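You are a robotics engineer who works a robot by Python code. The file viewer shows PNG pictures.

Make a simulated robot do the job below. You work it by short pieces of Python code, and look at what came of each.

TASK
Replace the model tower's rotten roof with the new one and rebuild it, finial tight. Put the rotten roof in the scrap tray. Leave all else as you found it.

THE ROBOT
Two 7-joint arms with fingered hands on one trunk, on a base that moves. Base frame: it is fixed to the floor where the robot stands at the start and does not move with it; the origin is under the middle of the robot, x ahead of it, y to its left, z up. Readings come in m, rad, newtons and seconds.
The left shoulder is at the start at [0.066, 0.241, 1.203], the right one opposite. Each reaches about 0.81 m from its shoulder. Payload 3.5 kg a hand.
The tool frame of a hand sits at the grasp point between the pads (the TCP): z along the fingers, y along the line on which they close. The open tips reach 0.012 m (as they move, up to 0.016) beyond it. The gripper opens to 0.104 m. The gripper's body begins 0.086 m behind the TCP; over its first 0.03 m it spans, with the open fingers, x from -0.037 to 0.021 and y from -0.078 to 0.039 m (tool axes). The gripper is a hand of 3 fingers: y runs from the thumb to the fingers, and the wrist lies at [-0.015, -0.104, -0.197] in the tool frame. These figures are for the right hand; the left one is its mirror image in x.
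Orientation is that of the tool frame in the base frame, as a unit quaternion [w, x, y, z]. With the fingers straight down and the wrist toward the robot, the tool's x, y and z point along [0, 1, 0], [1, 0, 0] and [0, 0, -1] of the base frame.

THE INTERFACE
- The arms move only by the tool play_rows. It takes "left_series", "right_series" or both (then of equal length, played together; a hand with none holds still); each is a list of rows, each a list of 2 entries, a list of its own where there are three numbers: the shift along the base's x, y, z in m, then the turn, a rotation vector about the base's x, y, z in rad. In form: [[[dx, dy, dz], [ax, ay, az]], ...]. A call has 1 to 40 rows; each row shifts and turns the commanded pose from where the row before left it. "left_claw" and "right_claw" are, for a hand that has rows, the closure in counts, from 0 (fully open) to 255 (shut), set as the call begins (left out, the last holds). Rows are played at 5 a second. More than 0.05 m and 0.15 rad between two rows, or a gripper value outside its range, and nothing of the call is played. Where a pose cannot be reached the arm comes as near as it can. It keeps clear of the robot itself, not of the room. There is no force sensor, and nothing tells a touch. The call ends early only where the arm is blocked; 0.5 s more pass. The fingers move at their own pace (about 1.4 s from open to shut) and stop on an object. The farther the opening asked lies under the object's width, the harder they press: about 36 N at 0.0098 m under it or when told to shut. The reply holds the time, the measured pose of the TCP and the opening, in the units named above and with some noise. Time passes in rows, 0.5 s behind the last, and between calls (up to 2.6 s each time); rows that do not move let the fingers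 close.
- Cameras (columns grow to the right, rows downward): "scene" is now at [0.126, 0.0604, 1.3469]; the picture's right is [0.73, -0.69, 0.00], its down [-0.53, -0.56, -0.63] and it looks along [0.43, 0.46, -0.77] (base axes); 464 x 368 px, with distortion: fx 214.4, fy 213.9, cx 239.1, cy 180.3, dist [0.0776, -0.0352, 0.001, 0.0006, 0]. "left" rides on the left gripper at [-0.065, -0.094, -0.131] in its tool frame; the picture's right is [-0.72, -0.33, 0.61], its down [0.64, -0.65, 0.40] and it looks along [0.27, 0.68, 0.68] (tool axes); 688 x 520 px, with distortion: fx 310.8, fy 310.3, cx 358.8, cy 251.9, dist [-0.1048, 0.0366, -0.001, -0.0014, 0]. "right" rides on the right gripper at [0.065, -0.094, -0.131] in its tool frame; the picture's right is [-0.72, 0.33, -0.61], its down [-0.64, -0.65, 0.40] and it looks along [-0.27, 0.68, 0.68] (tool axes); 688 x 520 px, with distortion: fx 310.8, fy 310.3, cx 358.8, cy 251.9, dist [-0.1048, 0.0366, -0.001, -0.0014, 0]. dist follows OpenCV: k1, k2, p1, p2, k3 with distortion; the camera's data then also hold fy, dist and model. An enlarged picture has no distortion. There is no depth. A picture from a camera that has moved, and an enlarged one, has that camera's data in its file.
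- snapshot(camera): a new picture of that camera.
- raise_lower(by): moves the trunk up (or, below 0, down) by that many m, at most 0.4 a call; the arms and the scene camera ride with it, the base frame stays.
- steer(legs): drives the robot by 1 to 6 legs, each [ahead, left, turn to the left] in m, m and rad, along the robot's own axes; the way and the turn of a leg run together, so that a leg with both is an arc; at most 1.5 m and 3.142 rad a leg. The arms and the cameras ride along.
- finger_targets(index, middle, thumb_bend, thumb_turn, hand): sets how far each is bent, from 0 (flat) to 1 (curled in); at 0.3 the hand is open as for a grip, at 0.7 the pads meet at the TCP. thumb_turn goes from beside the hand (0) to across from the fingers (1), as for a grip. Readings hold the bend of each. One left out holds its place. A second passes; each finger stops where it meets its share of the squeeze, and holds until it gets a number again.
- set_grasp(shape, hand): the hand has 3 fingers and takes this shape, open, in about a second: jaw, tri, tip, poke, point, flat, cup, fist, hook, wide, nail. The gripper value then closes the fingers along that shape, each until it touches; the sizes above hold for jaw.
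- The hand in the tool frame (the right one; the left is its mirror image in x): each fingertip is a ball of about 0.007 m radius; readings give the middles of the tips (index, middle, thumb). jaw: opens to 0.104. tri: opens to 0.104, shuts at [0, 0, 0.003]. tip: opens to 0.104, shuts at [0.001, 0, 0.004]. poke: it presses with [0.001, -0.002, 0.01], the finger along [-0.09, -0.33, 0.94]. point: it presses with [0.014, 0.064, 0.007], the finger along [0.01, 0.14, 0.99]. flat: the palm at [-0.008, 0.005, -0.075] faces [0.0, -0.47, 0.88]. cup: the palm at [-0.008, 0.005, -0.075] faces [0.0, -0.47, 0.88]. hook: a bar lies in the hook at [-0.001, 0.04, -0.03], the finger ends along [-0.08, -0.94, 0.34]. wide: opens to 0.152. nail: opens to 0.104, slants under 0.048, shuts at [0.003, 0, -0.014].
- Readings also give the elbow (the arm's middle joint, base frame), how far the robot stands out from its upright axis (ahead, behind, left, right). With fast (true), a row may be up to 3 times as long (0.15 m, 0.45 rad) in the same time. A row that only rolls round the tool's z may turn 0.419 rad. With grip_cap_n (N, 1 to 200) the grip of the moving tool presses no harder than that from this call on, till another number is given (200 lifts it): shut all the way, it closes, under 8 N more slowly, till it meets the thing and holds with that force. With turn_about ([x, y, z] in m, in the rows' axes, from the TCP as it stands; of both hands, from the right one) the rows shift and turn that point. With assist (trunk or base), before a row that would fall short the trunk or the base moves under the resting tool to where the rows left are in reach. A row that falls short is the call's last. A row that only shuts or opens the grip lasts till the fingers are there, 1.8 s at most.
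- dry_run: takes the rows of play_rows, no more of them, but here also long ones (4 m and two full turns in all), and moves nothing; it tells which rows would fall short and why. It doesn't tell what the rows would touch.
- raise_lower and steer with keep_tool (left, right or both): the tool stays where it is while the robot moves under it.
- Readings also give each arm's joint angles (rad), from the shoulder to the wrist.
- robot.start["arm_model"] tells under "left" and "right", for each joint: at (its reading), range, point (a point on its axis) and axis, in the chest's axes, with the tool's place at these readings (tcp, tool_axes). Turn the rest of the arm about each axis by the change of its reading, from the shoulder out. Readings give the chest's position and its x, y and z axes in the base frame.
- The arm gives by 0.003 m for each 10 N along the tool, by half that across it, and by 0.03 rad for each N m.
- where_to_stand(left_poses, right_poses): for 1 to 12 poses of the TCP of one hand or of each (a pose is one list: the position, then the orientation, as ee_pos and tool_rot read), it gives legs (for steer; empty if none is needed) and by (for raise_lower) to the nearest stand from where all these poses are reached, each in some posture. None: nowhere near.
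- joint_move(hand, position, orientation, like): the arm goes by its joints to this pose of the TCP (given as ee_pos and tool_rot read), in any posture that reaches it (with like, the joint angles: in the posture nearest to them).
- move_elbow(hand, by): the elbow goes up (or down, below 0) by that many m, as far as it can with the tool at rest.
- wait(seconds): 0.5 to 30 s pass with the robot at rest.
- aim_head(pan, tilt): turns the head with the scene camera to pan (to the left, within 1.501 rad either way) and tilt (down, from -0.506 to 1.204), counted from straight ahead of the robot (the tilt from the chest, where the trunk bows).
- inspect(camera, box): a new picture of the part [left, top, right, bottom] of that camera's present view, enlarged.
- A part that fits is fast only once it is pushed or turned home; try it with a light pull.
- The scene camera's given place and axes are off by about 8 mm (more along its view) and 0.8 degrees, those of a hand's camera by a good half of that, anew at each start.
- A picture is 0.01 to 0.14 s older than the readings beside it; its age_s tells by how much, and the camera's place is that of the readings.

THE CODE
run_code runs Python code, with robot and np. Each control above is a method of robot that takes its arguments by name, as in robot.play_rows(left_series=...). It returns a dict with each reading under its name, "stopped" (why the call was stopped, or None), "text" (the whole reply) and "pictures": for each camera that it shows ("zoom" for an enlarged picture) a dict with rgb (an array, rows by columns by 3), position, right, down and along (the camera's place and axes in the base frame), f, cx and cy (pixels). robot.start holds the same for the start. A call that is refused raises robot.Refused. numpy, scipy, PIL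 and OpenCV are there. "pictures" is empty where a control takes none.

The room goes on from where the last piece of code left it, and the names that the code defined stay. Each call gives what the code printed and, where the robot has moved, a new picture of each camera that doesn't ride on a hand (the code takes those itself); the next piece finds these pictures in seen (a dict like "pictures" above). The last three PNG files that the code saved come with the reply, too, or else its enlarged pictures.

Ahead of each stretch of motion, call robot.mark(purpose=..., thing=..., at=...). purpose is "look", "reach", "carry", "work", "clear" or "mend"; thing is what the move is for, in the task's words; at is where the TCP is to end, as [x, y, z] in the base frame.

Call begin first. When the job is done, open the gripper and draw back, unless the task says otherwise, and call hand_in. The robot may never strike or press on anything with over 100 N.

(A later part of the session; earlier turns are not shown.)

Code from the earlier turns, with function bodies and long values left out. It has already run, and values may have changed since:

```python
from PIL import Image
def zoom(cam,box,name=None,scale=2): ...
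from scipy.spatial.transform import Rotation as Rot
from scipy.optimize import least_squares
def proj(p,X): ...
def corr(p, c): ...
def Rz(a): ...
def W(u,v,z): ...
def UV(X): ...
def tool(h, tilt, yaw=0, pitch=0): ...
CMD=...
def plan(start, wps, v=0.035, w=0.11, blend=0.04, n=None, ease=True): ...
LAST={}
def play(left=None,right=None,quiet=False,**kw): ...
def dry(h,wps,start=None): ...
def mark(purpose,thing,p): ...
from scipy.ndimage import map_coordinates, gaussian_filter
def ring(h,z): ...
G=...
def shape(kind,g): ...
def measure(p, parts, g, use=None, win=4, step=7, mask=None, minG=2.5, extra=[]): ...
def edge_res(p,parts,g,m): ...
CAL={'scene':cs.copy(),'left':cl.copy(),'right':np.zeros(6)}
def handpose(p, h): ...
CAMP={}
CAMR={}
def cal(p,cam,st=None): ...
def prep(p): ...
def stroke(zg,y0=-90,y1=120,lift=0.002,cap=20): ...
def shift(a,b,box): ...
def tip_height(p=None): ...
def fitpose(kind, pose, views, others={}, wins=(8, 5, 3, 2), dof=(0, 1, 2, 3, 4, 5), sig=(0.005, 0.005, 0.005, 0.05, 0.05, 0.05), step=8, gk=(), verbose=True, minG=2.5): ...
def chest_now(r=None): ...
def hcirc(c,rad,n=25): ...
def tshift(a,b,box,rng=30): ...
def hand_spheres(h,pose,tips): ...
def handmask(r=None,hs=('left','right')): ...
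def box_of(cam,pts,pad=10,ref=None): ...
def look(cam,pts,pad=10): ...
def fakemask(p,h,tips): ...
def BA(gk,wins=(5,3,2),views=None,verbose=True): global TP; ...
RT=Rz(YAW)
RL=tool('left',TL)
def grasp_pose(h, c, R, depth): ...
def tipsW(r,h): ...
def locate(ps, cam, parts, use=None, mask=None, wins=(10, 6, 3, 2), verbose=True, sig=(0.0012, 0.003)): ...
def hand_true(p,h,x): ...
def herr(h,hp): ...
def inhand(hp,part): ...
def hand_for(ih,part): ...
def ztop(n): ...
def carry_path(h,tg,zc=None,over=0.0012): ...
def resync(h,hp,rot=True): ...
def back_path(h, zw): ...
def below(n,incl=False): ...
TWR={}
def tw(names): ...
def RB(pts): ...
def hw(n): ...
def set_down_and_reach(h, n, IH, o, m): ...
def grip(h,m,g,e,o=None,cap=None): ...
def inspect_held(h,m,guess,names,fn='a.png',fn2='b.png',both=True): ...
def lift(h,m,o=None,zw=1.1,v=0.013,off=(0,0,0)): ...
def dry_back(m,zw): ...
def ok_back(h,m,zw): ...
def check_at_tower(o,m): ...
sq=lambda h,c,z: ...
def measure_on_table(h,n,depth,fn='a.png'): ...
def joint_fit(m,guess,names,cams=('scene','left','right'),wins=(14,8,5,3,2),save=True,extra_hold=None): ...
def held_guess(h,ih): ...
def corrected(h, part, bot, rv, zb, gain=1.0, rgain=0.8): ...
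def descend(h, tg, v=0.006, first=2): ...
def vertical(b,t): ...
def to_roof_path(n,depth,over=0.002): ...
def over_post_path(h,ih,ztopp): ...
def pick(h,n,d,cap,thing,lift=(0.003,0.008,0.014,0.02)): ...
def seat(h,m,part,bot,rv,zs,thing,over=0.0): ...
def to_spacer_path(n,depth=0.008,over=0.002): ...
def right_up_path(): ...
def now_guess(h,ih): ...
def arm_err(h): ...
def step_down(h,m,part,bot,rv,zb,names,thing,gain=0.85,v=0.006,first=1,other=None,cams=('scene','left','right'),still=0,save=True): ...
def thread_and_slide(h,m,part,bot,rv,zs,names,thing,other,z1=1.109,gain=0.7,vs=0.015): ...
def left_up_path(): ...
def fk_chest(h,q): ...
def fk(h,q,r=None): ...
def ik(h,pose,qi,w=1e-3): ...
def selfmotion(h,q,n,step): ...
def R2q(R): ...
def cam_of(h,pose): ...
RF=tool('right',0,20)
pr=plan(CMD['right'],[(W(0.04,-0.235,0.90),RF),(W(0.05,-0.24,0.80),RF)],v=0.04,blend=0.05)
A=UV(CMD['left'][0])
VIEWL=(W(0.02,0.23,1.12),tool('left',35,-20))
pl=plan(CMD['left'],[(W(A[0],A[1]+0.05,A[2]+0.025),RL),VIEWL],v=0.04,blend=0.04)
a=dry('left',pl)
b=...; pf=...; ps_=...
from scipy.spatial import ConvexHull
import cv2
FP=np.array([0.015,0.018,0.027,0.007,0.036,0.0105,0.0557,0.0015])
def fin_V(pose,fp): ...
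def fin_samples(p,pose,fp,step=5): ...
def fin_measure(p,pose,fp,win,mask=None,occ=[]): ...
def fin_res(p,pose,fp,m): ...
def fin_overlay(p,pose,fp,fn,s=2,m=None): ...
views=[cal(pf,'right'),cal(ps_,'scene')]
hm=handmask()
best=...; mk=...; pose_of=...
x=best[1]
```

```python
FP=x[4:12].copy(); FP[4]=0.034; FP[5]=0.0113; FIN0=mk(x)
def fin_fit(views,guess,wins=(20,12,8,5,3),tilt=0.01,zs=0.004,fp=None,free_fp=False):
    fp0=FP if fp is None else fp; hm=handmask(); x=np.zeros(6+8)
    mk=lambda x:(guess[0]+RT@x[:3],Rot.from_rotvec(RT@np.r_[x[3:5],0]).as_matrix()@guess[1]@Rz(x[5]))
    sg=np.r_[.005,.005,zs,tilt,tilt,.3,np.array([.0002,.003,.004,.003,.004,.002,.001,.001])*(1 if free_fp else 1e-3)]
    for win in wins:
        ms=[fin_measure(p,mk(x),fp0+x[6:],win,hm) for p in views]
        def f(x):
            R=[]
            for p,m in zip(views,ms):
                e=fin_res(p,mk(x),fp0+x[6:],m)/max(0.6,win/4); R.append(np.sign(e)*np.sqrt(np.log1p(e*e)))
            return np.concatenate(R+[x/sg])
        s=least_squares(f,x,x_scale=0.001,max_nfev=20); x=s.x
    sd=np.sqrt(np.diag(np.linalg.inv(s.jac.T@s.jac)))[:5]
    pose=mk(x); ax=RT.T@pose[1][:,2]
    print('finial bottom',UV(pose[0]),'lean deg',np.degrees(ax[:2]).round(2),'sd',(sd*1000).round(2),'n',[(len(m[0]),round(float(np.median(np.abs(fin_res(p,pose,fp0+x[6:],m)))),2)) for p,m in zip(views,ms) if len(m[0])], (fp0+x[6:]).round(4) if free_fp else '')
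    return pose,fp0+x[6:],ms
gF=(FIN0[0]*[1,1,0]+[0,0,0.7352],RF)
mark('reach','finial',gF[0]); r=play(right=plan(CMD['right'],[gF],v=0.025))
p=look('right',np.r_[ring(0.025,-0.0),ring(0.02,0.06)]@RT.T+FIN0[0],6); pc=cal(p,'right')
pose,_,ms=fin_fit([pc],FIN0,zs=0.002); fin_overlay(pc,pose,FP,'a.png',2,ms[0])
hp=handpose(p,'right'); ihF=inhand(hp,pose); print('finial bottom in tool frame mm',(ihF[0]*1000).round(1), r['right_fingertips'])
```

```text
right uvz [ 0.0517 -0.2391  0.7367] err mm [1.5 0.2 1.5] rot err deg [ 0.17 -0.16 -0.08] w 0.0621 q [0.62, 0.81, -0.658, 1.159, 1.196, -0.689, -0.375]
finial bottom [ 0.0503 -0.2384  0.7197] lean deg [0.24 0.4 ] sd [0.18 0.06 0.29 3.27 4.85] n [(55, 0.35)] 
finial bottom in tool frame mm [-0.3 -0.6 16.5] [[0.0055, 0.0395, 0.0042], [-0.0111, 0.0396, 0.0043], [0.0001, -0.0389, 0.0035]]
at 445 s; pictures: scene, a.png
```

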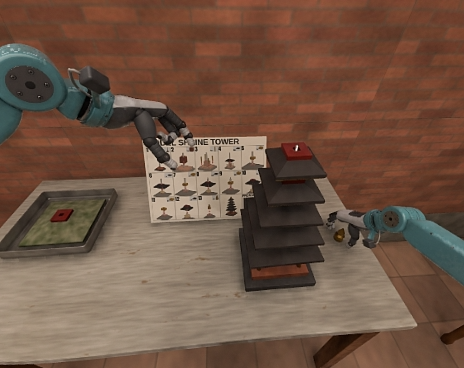

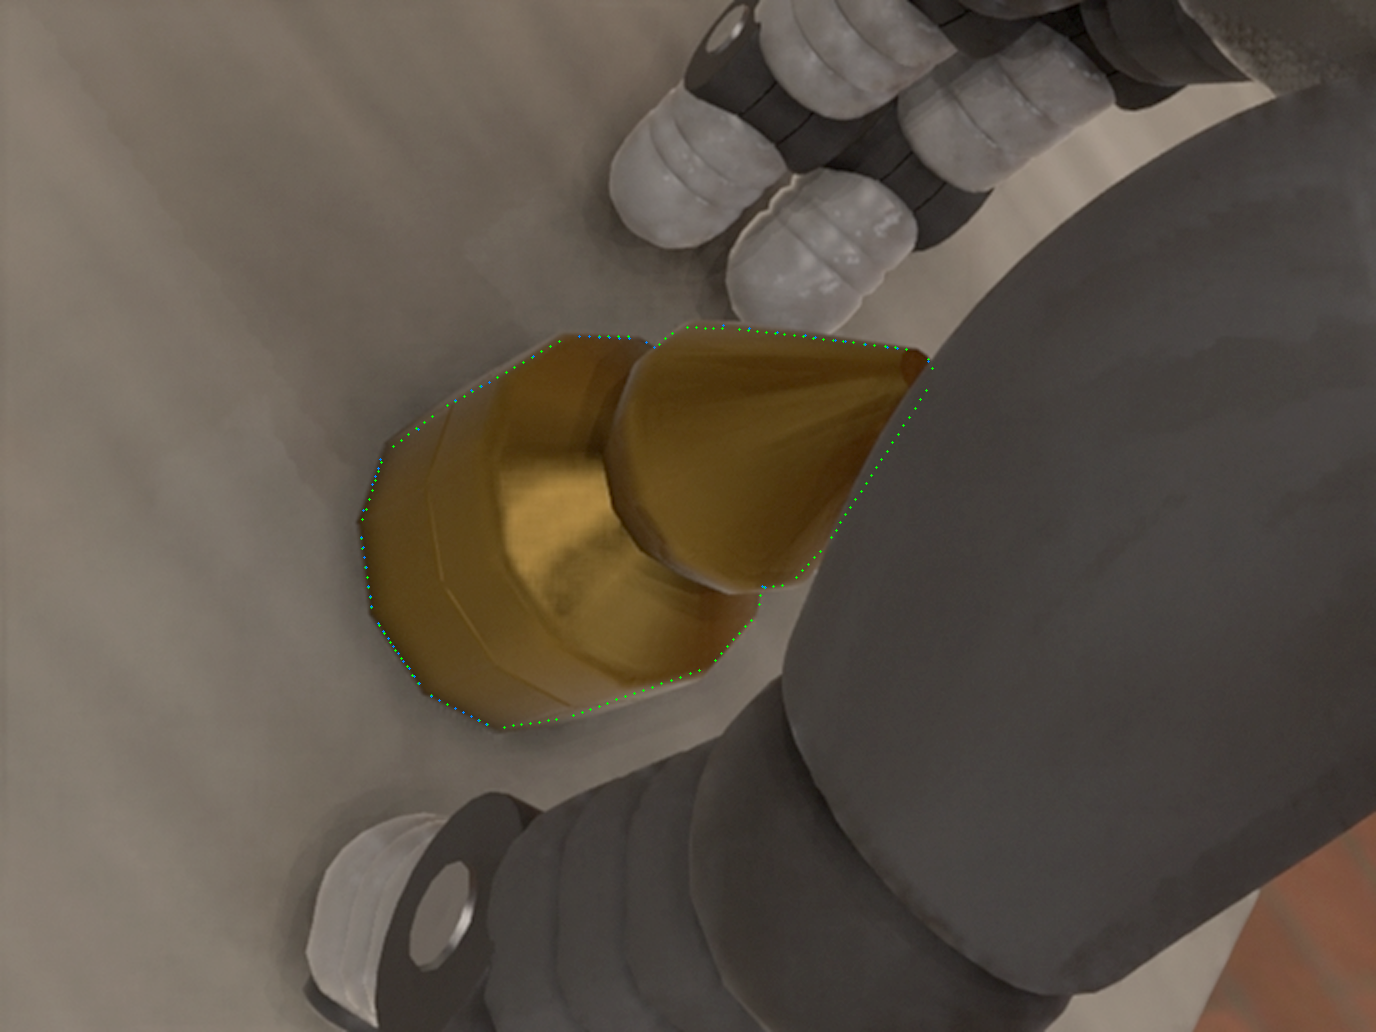

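```python
g=pick('right','F',np.array([0,0,-0.002]),15,'finial')
p=look('right',np.r_[ring(0.025,-0.0),ring(0.02,0.06)]@RT.T+FIN0[0]+[0,0,0.02],6); pc=cal(p,'right')
pose,_,ms=fin_fit([pc],(pose[0]+[0,0,0.02],pose[1]),zs=0.003,tilt=0.05); fin_overlay(pc,pose,FP,'a.png',2,ms[0])
hp=handpose(p,'right'); ihF=inhand(hp,pose); print('finial bottom in tool frame mm',(ihF[0]*1000).round(1), ihF[1][:,2].round(3), LAST['r']['right_fingertips'])
```

```text
right uvz [ 0.0514 -0.2394  0.7329] err mm [ 1.2 -0.1 -0.3] rot err deg [ 0.08 -0.08 -0.23] w 0.025 q [0.62, 0.803, -0.658, 1.148, 1.199, -0.686, -0.386]
right uvz [ 0.0499 -0.2387  0.7536] err mm [-0.4  0.6  0.4] rot err deg [ 0.    0.   -0.23] w 0.022 q [0.62, 0.845, -0.649, 1.223, 1.178, -0.724, -0.323]
finial bottom [ 0.0494 -0.2392  0.7407] lean deg [1.22 1.34] sd [ 0.84  0.14  1.3   3.49 11.98] n [(44, 0.16)] 
finial bottom in tool frame mm [ 0.2  0.4 13.5] [ 0.015  0.029 -0.999] [[0.0057, 0.0182, 0.0039], [-0.0107, 0.0163, 0.0043], [0.0003, -0.0212, 0.0035]]
at 449 s; pictures: scene, a.png
```

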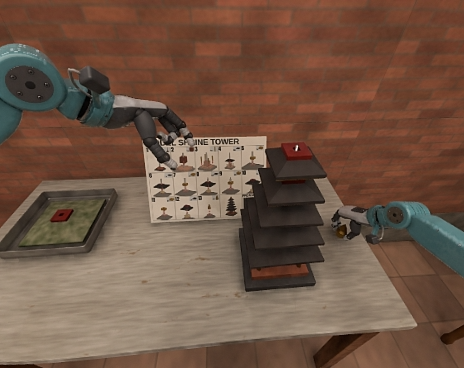

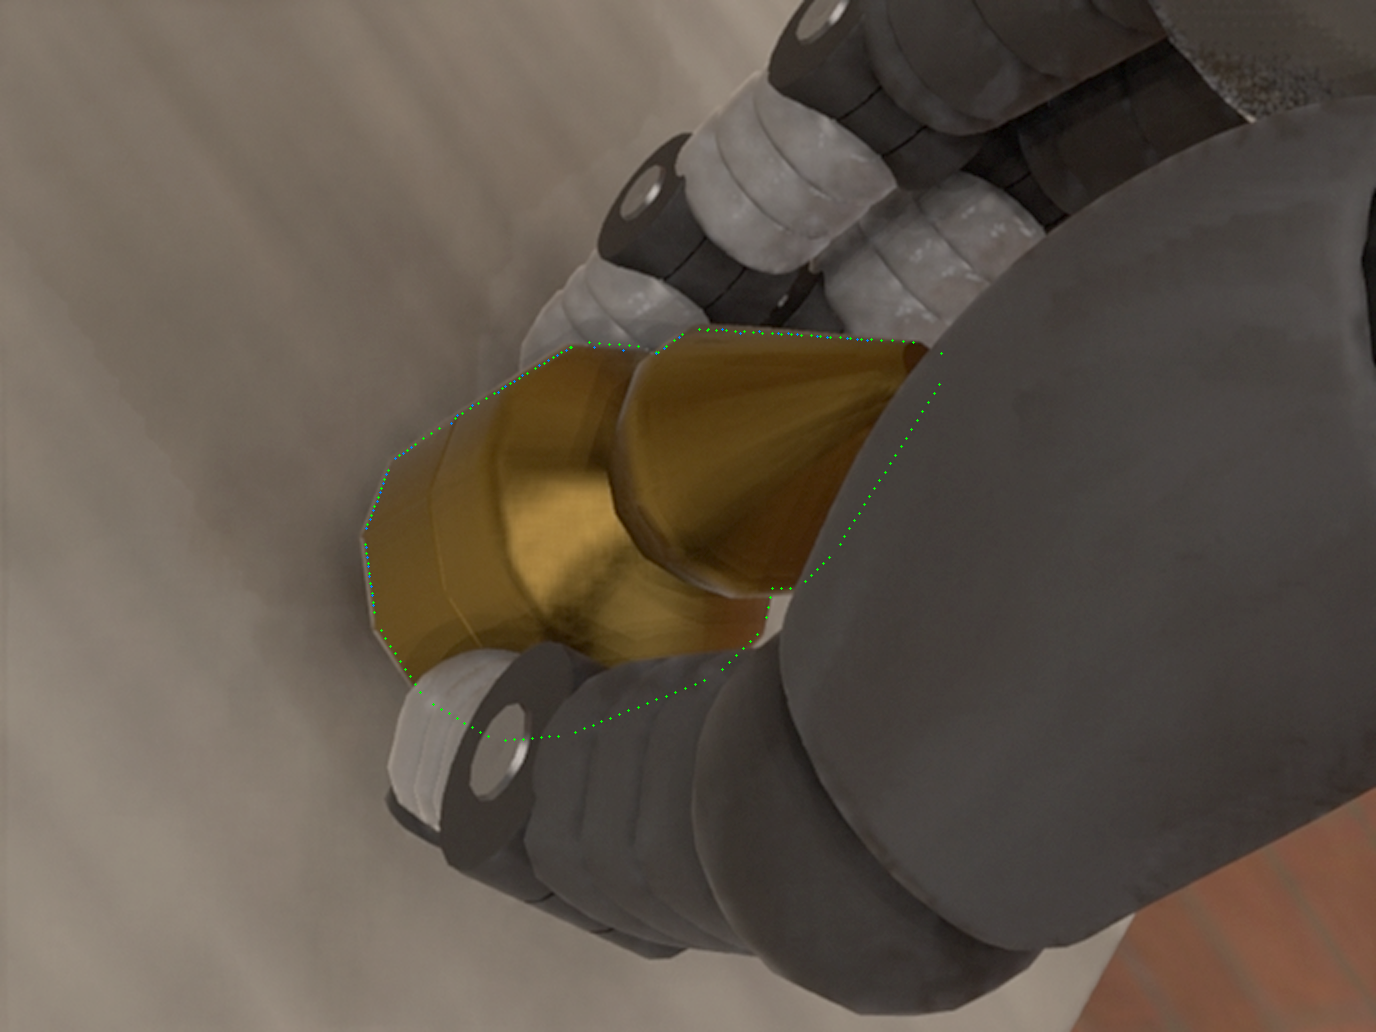

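```python
RY=tool('right',0,45); tgF=(W(0,0,1.1605),RY)
pr=plan(CMD['right'],[(W(0.04,-0.23,0.86),tool('right',0,24)),(W(0.0,-0.15,1.175),tool('right',0,40)),(W(0,0,1.167),RY),tgF],v=0.04,blend=0.06)
print([UV(p).round(3).tolist() for p,_ in pr])
b=dry('right',pr+[(W(0,0,1.146),RY)]+[(W(0,0,1.146),tool('right',0,y)) for y in (0,-45,-90,-30,20,70,120,70,20,-30,-90)])
ALL=below('R5',True)
def cam_fit(cams=('scene','left','right'),wins=(14,8,5,3,2),zf=1.146):
    # one zoomed picture per camera of the top roof and finial; camera pose refined on the tower's edges
    hm=handmask(); P_=tw(ALL); out=[]
    pts=RB(np.r_[ring(0.05,1.09),ring(0.02,zf+0.06)])
    occ=[]
    for c in cams:
        ref=robot.snapshot(camera=c)['pictures'][c]
        p=zoom(c,box_of(c,pts,3,ref)); prep(p)
        p2=zoom(c,box_of(c,RB(np.r_[ring(0.026,1.118),ring(0.018,zf+0.058)]),2,ref)); prep(p2)
        x=np.zeros(6); sig=np.repeat((.0004,.0005) if c=='scene' else (.0015,.003),3)
        Vf=fin_V(FG,FP); qh=[ConvexHull(proj(cal(pp,c),Vf)).equations for pp in (p,p2)]
        for win in wins:
            ms=[measure(corr(pp,CAL[c]+x),P_,G,win=(win if c!='scene' else min(win,8)),step=7,mask=lambda p_,X,q,e=e:hm(p_,X,q)|((q@e[:,:2].T+e[:,2]).max(1)<12)) for pp,e in zip((p,p2),qh)]
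            def f(x):
                R=[]
                for pp,m in zip((p,p2),ms):
                    e=edge_res(corr(pp,CAL[c]+x),P_,G,m)/max(0.6,win/4); R.append(0.5*np.sign(e)*np.sqrt(np.log1p(e*e)))
                return np.concatenate(R+[x/sig])
            x=least_squares(f,x,x_scale=0.001,max_nfev=10).x
        e=edge_res(corr(p,CAL[c]+x),P_,G,ms[0]); print('  ',c,(x[:3]*1000).round(1),len(e),round(float(np.median(np.abs(e))),2),end=';')
        out.append(corr(p2,CAL[c]+x))
    print(); return out
def fin_show(views,pose,fp,ms=None):
    for i,(p,fn) in enumerate(zip(views,('a.png','b.png','c.png'))):
        s=2 if p['rgb'].shape[1]<500 else 1.4
        fin_overlay(p,pose,fp,fn,s,None if ms is None else ms[i]); im=np.array(Image.open(fn))
        pts=np.r_[[W(0.003*np.cos(a),0.003*np.sin(a),1.138) for a in np.arange(0,6.28,0.4)],[W(0,0,z) for z in np.arange(1.128,1.2,0.003)]]
        for q in proj(p,pts): cv2.circle(im,(int((q[0]+.5)*s),int((q[1]+.5)*s)),1,(0,255,255),-1)
        Vc=shape('R5',G)[0]@TWR['R5'][1].T+TWR['R5'][0]
        for q in proj(p,Vc): cv2.circle(im,(int((q[0]+.5)*s),int((q[1]+.5)*s)),2,(255,0,255),-1)
        Image.fromarray(im).save(fn)
if b['text'].startswith('every'):
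    mark('carry','finial',tgF[0]); r=play(right=pr+[pr[-1]])
    FG=now_guess('right',ihF)
    views=cam_fit()
    FG,fp,ms=fin_fit(views,FG,tilt=0.05,free_fp=True); fin_show(views,FG,fp,ms)
```

```text
[[0.049, -0.238, 0.765], [0.047, -0.236, 0.792], [0.043, -0.232, 0.831], [0.038, -0.226, 0.87], [0.034, -0.218, 0.908], [0.029, -0.208, 0.946], [0.024, -0.198, 0.984], [0.019, -0.189, 1.022], [0.015, -0.179, 1.06], [0.01, -0.17, 1.098], [0.005, -0.159, 1.134], [0.002, -0.139, 1.159], [0.0, -0.11, 1.171], [0.0, -0.072, 1.171], [-0.0, -0.033, 1.169], [-0.0, -0.005, 1.167], [0.0, 0.0, 1.16]]
every row is in reach
right fingertips at the last pose, as now bent (base frame): [[0.409, 0.367, 1.142], [0.392, 0.364, 1.142], [0.391, 0.402, 1.143]]
right uvz [ 0.0018 -0.0001  1.1581] err mm [ 1.8 -0.1 -2.4] rot err deg [ 0.12  0.2  -0.02] w 0.0224 q [1.466, 0.649, -0.705, 1.82, 1.375, -1.686, 0.222]
   scene [-0.   0.5 -0.1] 328 0.29;   left [ 1.  -0.7  1.9] 360 0.25;   right [0.4 2.3 0.8] 426 0.41;
finial bottom [-0.0003 -0.0005  1.1462] lean deg [0.63 0.93] sd [0.1  0.08 0.05 2.18 2.62] n [(46, 0.31), (60, 0.28), (56, 0.25)] [0.0154 0.0194 0.0255 0.0074 0.0339 0.0112 0.0554 0.001 ]
at 453 s; pictures: scene, a.png, b.png, c.png
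```

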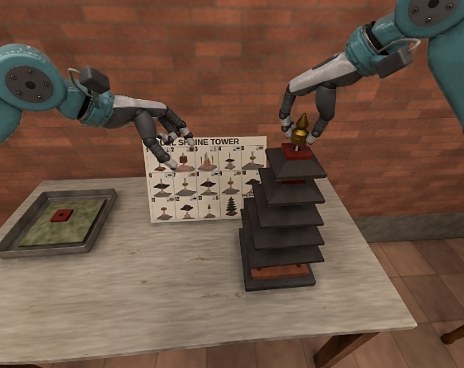

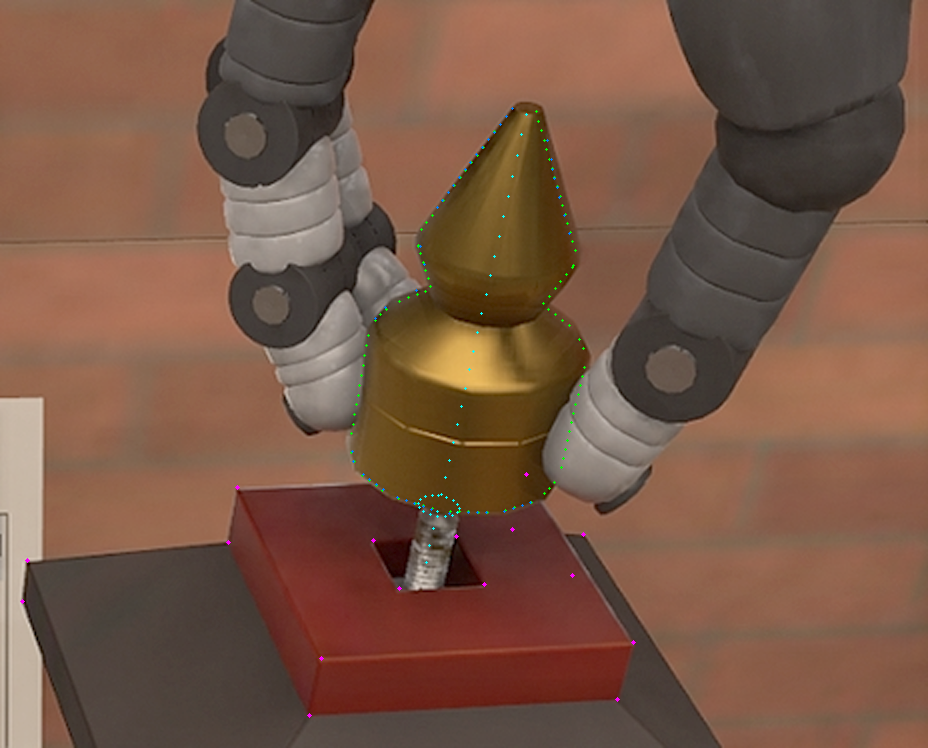

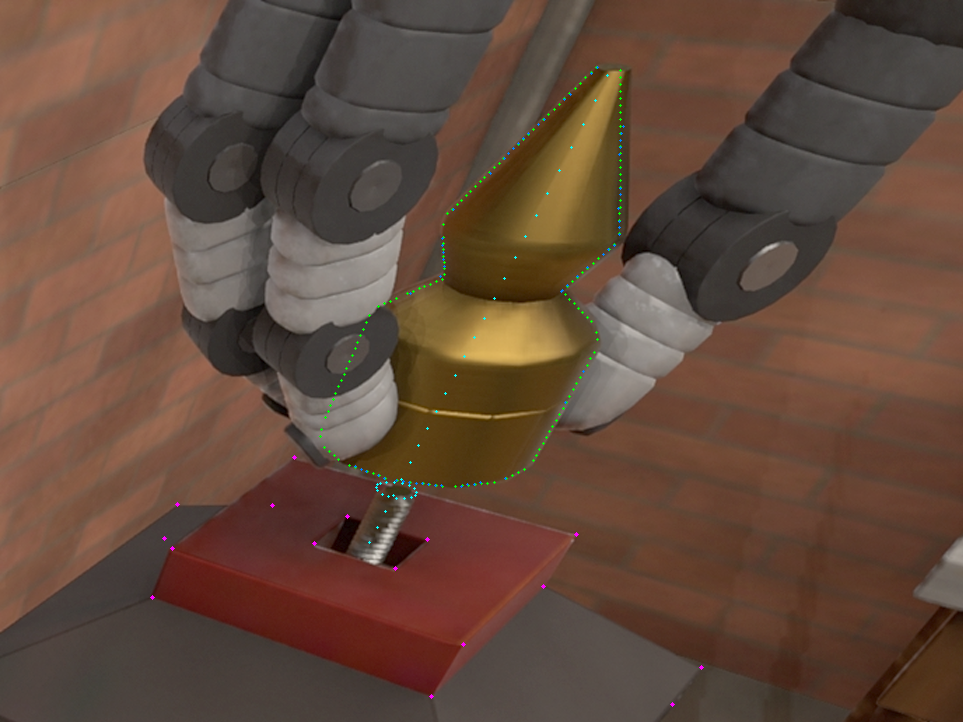

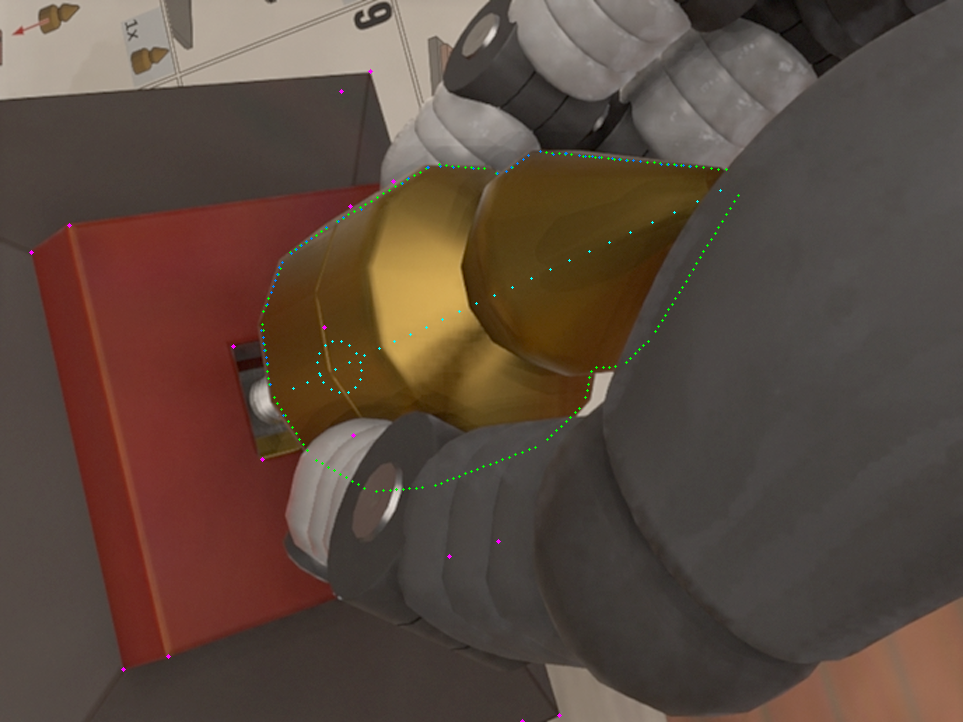

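```python
FP=fp.copy()
def crop_overlay(p,center,half,fn,pts,s=8):
    q=proj(p,center)[0]; x0,y0=int(q[0]-half),int(q[1]-half)
    im=cv2.resize(p['rgb'][y0:y0+2*half,x0:x0+2*half],None,fx=s,fy=s,interpolation=cv2.INTER_CUBIC); im=np.clip(255*(im/255.)**0.7,0,255).astype(np.uint8)
    for x in proj(p,pts): cv2.circle(im,(int((x[0]-x0+.5)*s),int((x[1]-y0+.5)*s)),2,(0,255,255),-1)
    Image.fromarray(im).save(fn)
for p,fn,half in zip(views[:2],('a.png','b.png'),(45,60)):
    dv=W(0,0,1.132)-p['position']; n=np.cross(dv,[0,0,1]); n/=np.linalg.norm(n)
    pts=[W(0,0,z)+n*k for z in np.arange(1.126,1.1381,0.001) for k in (-0.003,0,0.003)]
    hole=np.array([TWR['R5'][0]+TWR['R5'][1]@np.array([a,b,0])*0.0067 for t in np.linspace(-1,1,9) for a,b in ((t,1),(t,-1),(1,t),(-1,t))])
    crop_overlay(p,W(0,0,1.132),half,fn,np.r_[pts,hole]); print(UV(p['position']),RT.T@n)
```

```text
[-0.3499  0.1512  1.3602] [-0.3968 -0.9179  0.    ]
[-0.0598  0.2725  1.2612] [-0.9768 -0.2143  0.    ]
at 453 s; pictures: a.png, b.png
```

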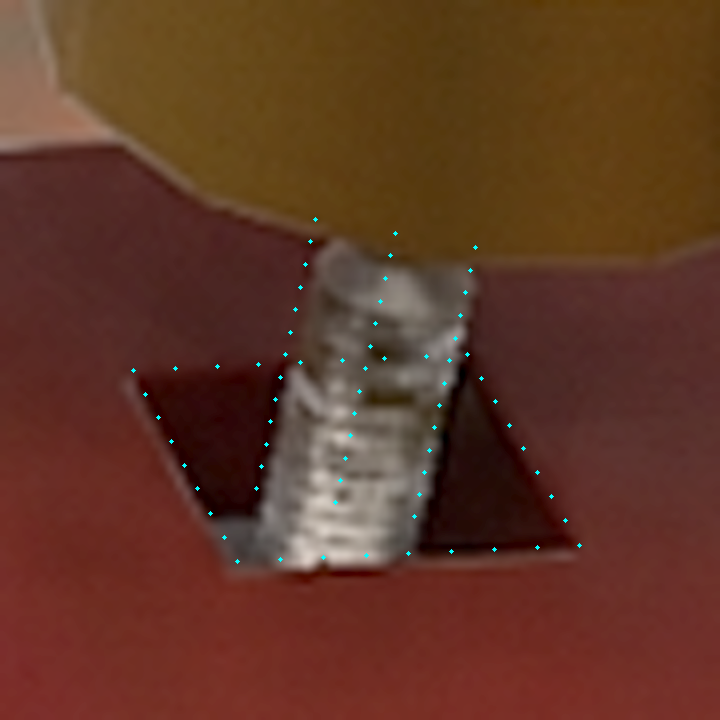

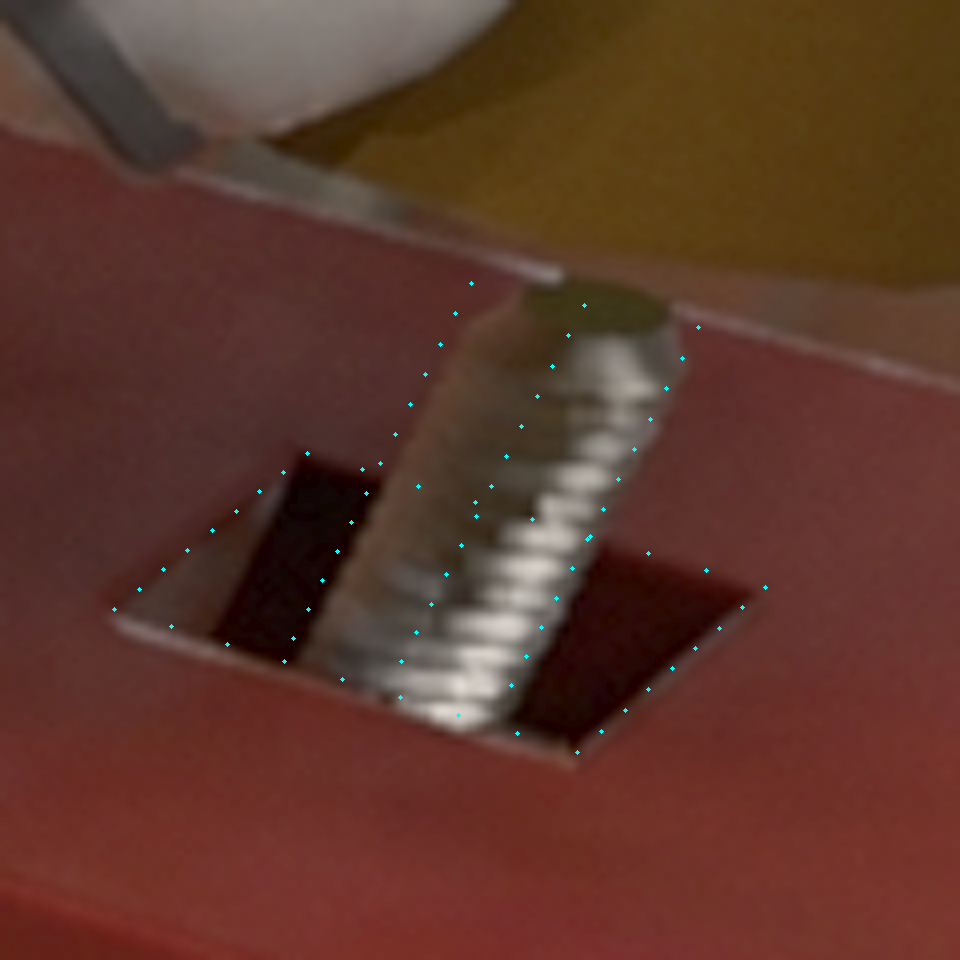

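```python
STUD=np.array([-0.0003,-0.0002])
def fin_step(FG,zb,gain=0.7,rg=0.0,v=0.003,show=True,dyaw=0):
    p,R=CMD['right']; B=FG[0]; b=UV(B); ax=FG[1][:,2]
    Rc=Rot.from_rotvec(np.cross(ax,[0,0,1])*rg).as_matrix()
    Bn=W(*(b[:2]+(STUD-b[:2])*gain),zb); tg=(Bn+Rc@(p-B),Rc@R)
    mark('carry','finial',tg[0]); r=play(right=descend('right',tg,v,1))
    FG=(Bn,Rc@FG[1]); globals()['FG']=FG
    views=cam_fit(zf=zb); F,fp,ms=fin_fit(views,FG,tilt=0.03,wins=(14,9,6,4,3))
    if show: fin_show(views,F,FP,ms)
    return F
FG=fin_step(FG,1.1395,rg=0.6)
```

```text
right uvz [ 0.0007 -0.0003  1.1529] err mm [ 0.8 -0.4 -0.9] rot err deg [ 0.13 -0.04  0.09] w 0.0226 q [1.442, 0.661, -0.702, 1.847, 1.367, -1.665, 0.225]
   scene [-0.   0.6  0.1] 324 0.27;   left [ 0.9 -0.7  1.9] 376 0.27;   right [-0.6  1.3 -0.2] 412 0.39;
finial bottom [-0.0014  0.0002  1.1402] lean deg [-0.14  0.55] sd [0.04 0.04 0.03 1.18 1.23] n [(41, 0.25), (57, 0.19), (64, 0.19)]
at 454 s; pictures: scene, a.png, b.png, c.png
```

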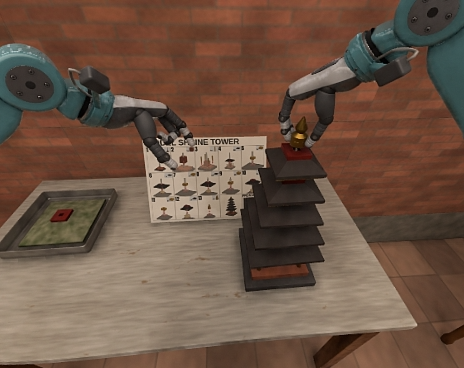

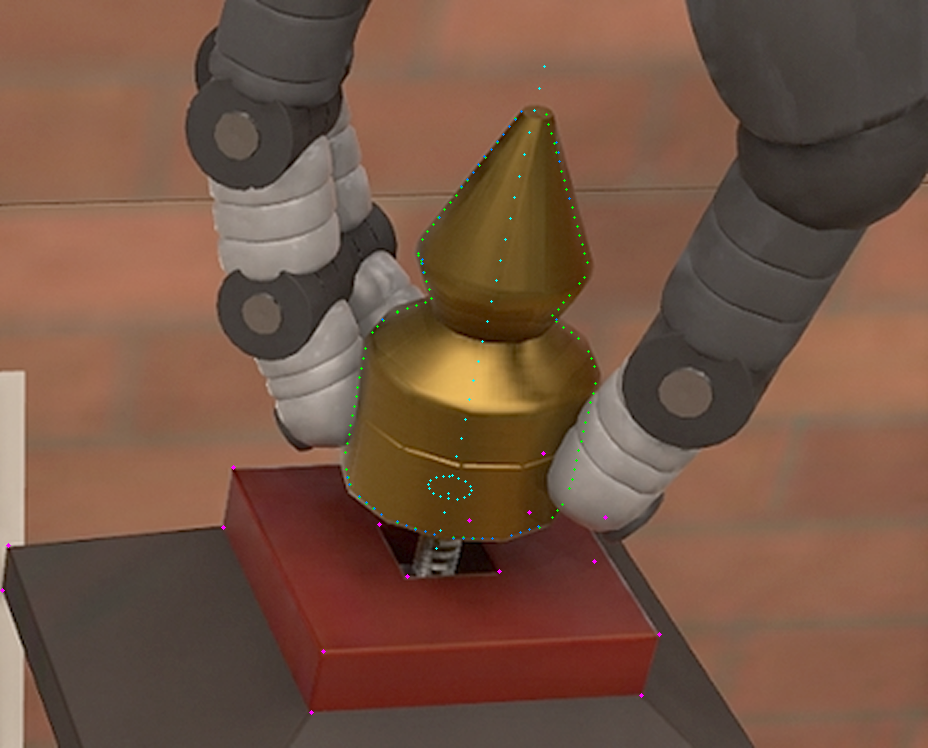

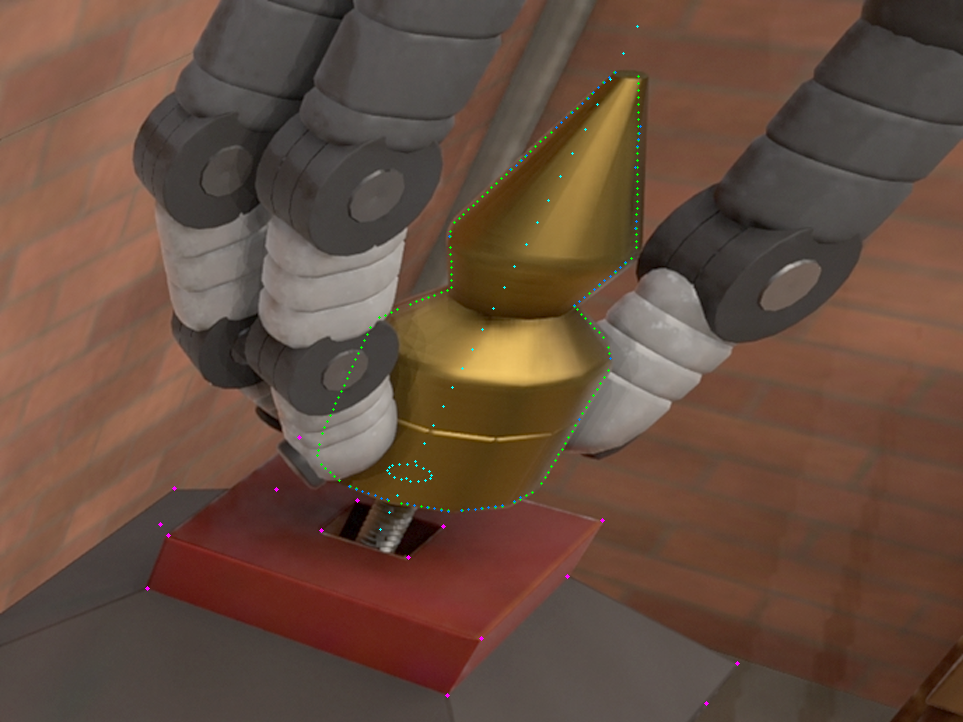

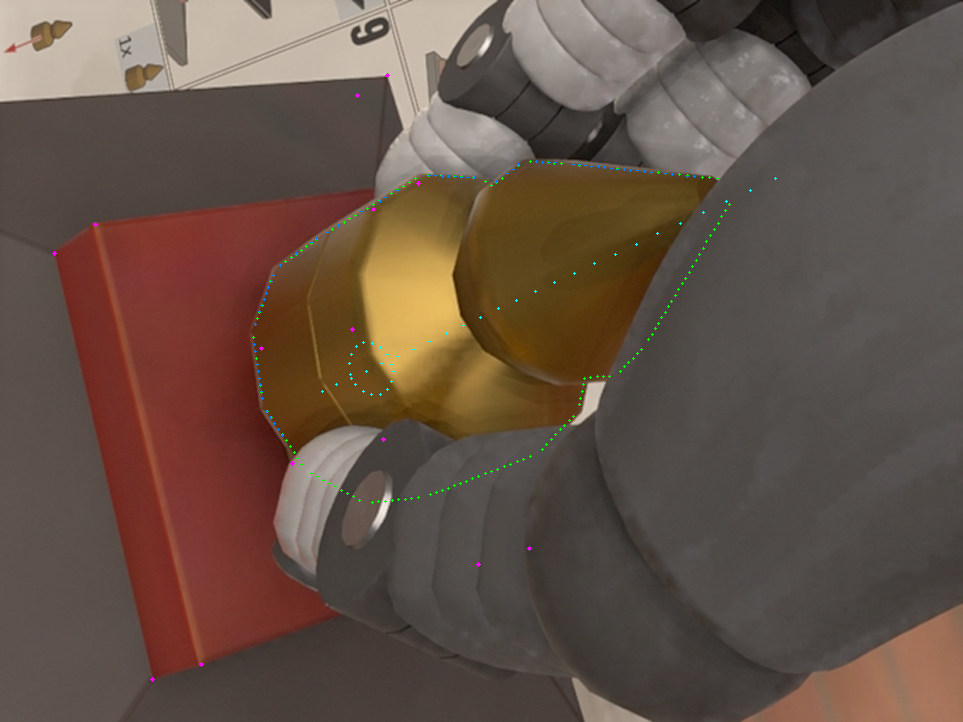

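```python
FG=fin_step(FG,1.1322,gain=1.0,rg=0.4,v=0.002)
print(tip_height()[0])
```

```text
right uvz [0.0013 0.0003 1.1444] err mm [ 0.3  0.7 -1.4] rot err deg [-0.09 -0.1   0.09] w 0.0226 q [1.422, 0.668, -0.703, 1.854, 1.358, -1.651, 0.22]
   scene [0.  0.5 0. ] 331 0.3;   left [ 0.9 -0.9  1.8] 376 0.27;   right [ 0.3  1.8 -0.7] 417 0.47;
finial bottom [-0.0007 -0.0004  1.133 ] lean deg [0.18 0.23] sd [0.05 0.04 0.03 1.36 1.37] n [(42, 0.31), (70, 0.5), (61, 0.24)] 
1.1887000000000225
at 456 s; pictures: scene, a.png, b.png, c.png
```

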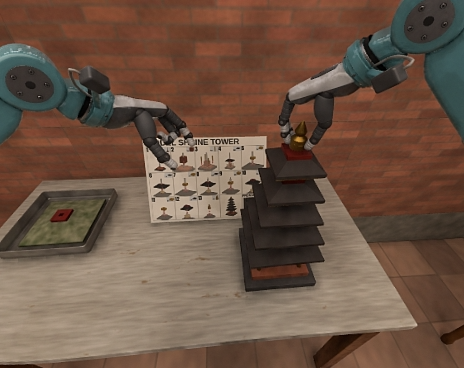

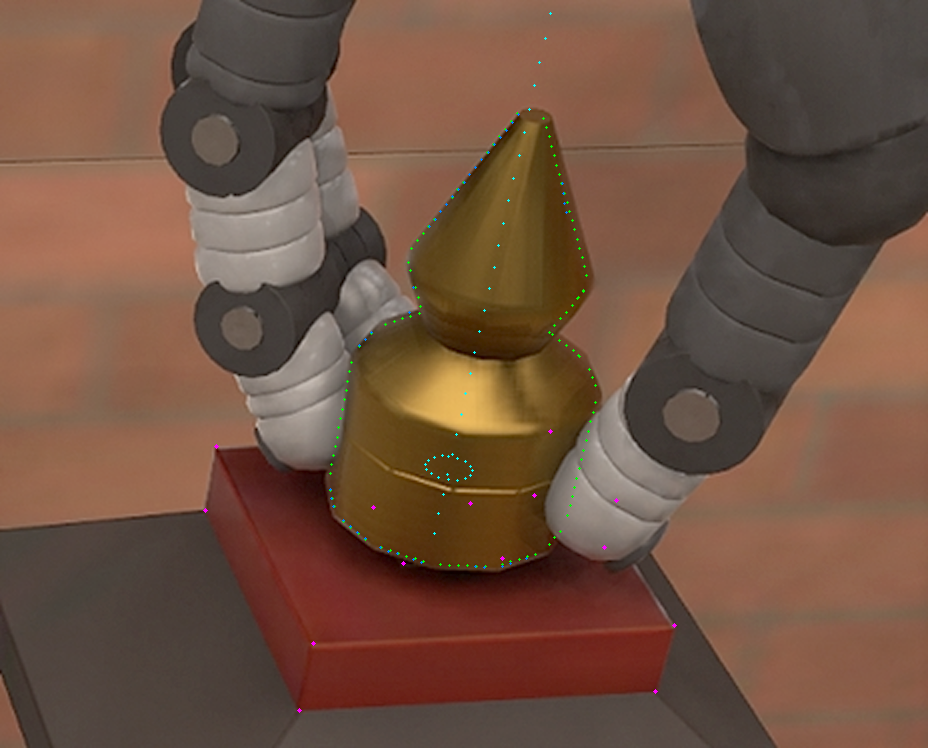

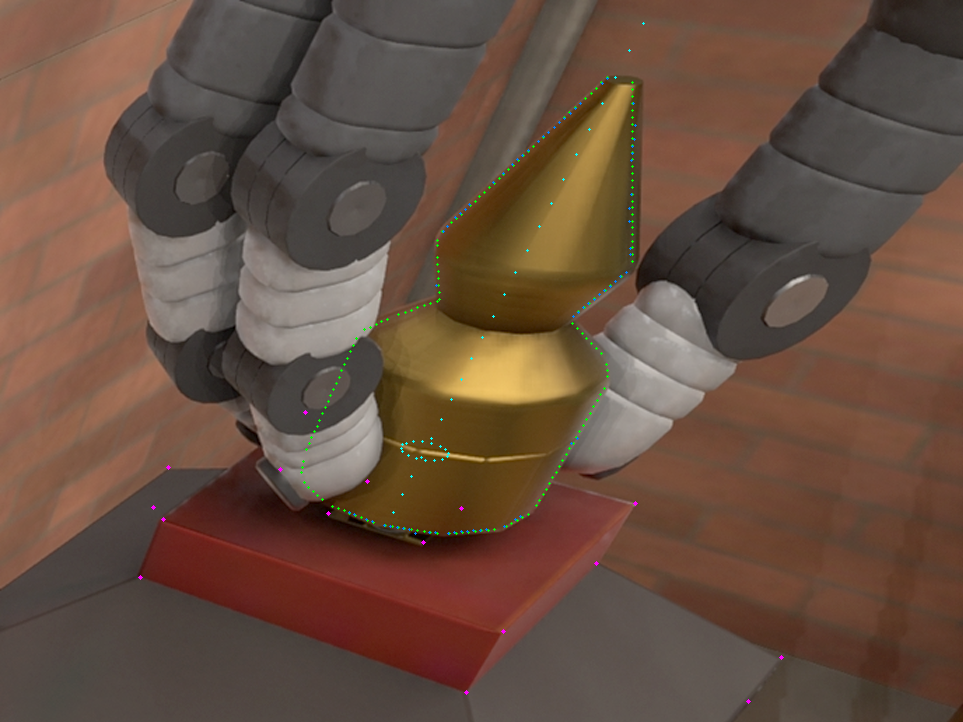

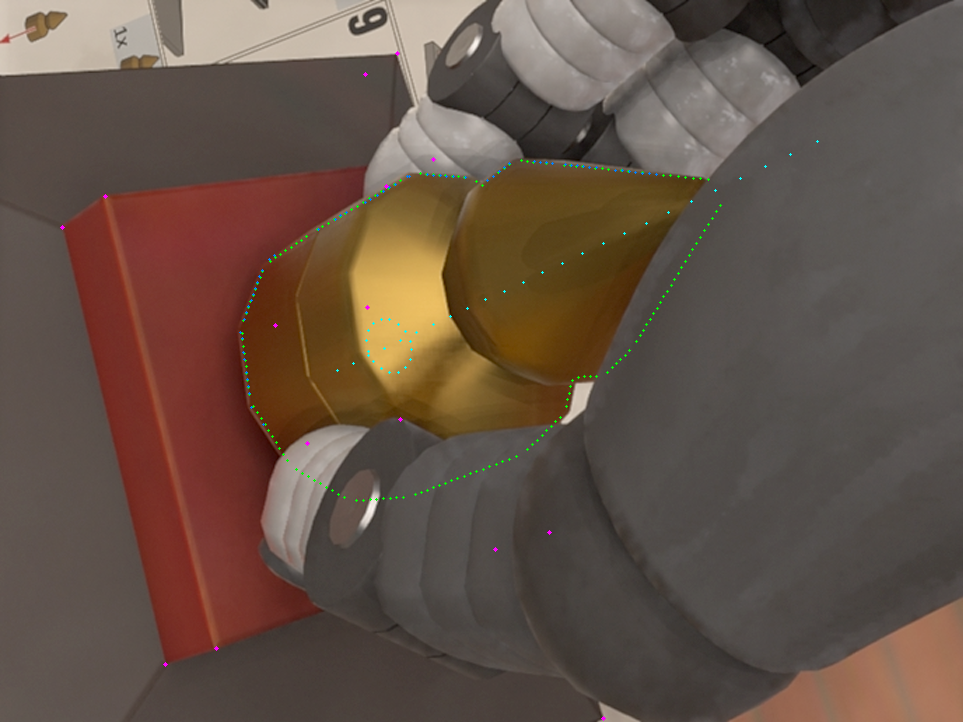

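```python
print(UV(CMD['right'][0]))
p,R=CMD['right']; z=p[2]
mark('work','finial',W(0,0,z-0.003))
ps=[(p+[0,0,-0.001],R),(p+[0,0,-0.002],R)]
ps+=plan(ps[-1],[(W(0.0005,-0.0002,z-0.0024),tool('right',0,0)),(W(0,0,z-0.0027),tool('right',0,-45)),(W(0,0,z-0.003),tool('right',0,-90))],w=0.14)
r=play(right=ps,right_claw=255,grip_cap_n=20)
th,p_=tip_height(); print('tip',th, r['right_fingertips'])
Image.fromarray(p_['rgb']).resize((900,int(900*p_['rgb'].shape[0]/p_['rgb'].shape[1]))).save('a.png')
pz=look('left',RB(np.r_[ring(0.03,1.118),ring(0.02,1.19)]),3); Image.fromarray(pz['rgb']).save('b.png')
pz=look('right',RB(np.r_[ring(0.03,1.118),ring(0.02,1.19)]),3); Image.fromarray(pz['rgb']).save('c.png')
```

```text
[ 0.001  -0.0003  1.1458]
right uvz [-0.0002 -0.0014  1.1423] err mm [-0.2 -1.4 -0.5] rot err deg [-0.26 -0.19 -0.25] w 0.0198 q [2.281, 0.208, -1.979, 1.407, 1.838, -1.991, 2.562]
tip 1.1869000000000187 [[0.0067, 0.0165, 0.0042], [-0.0115, 0.0152, 0.0048], [-0.0013, -0.0215, 0.0035]]
at 461 s; pictures: scene, a.png, b.png, c.png
```

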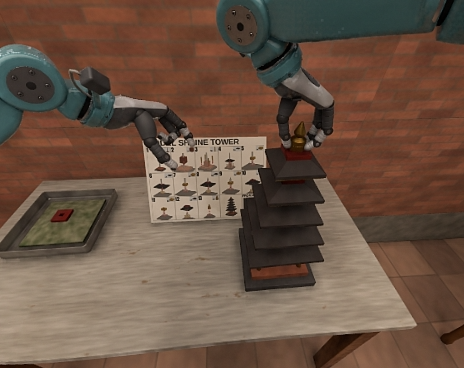

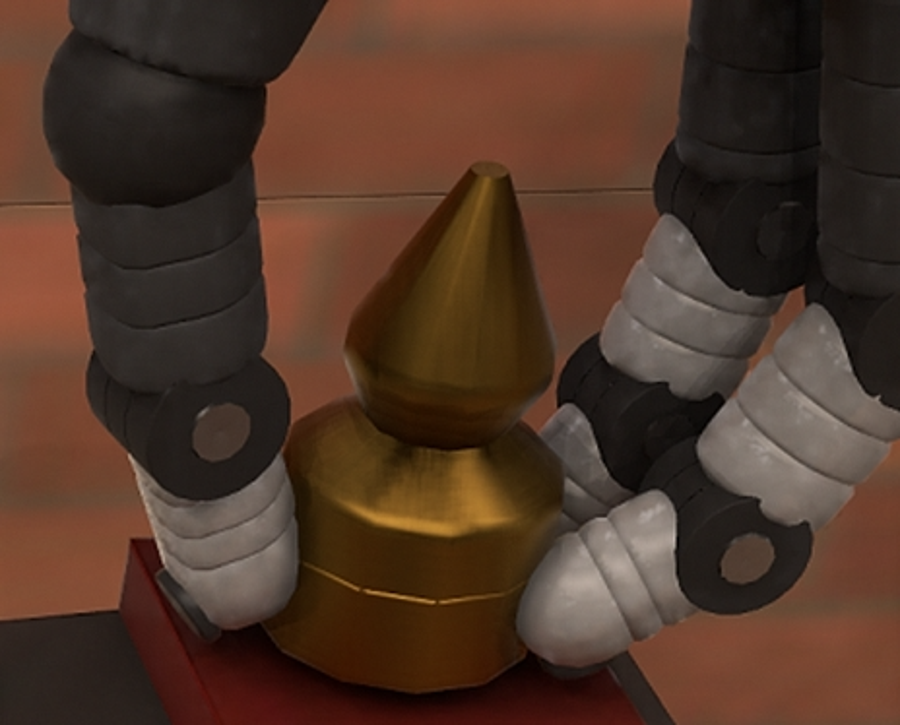

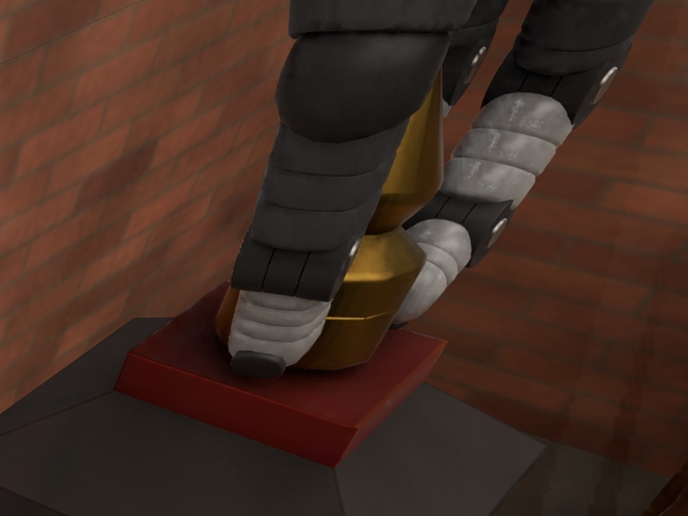

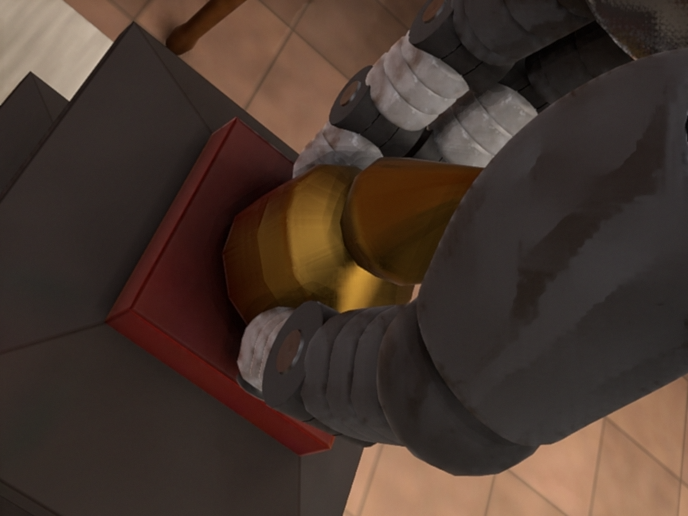

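```python
def tip3():
    v=[tip_height()[0] for _ in range(3)]; return float(np.median(v))
TH=[tip3()]
for zg in (1.1440,1.1434):
    mark('work','finial',W(0,0,zg-0.001))
    r=stroke(zg,120,-90,-0.001,20)
    TH.append(tip3()); print('tip',np.round(TH,5), r['right_fingertips'])
    if r['stopped']: break
th,p_=tip_height(); Image.fromarray(p_['rgb']).resize((900,int(900*p_['rgb'].shape[0]/p_['rgb'].shape[1]))).save('a.png')
```

```text
grip 0.0238
right uvz [ 0.0021 -0.0005  1.1414] err mm [ 2.1 -0.5 -1.6] rot err deg [-0.23  0.04  0.11] w 0.0213 q [2.351, 0.173, -2.086, 1.4, 1.918, -1.918, 2.524]
tip [1.1868 1.1854] [[0.0065, 0.0166, 0.0044], [-0.0115, 0.0168, 0.004], [-0.0009, -0.0198, 0.0027]]
grip 0.0251
right uvz [ 0.0004 -0.0008  1.1425] err mm [ 0.4 -0.8  0.1] rot err deg [-0.13 -0.1  -0.01] w 0.0198 q [2.381, 0.166, -2.121, 1.412, 1.95, -1.888, 2.52]
tip [1.1868 1.1854 1.1854] [[0.0059, 0.018, 0.0048], [-0.0115, 0.0154, 0.0036], [0.0003, -0.0206, 0.003]]
at 488 s; pictures: scene, a.png
```

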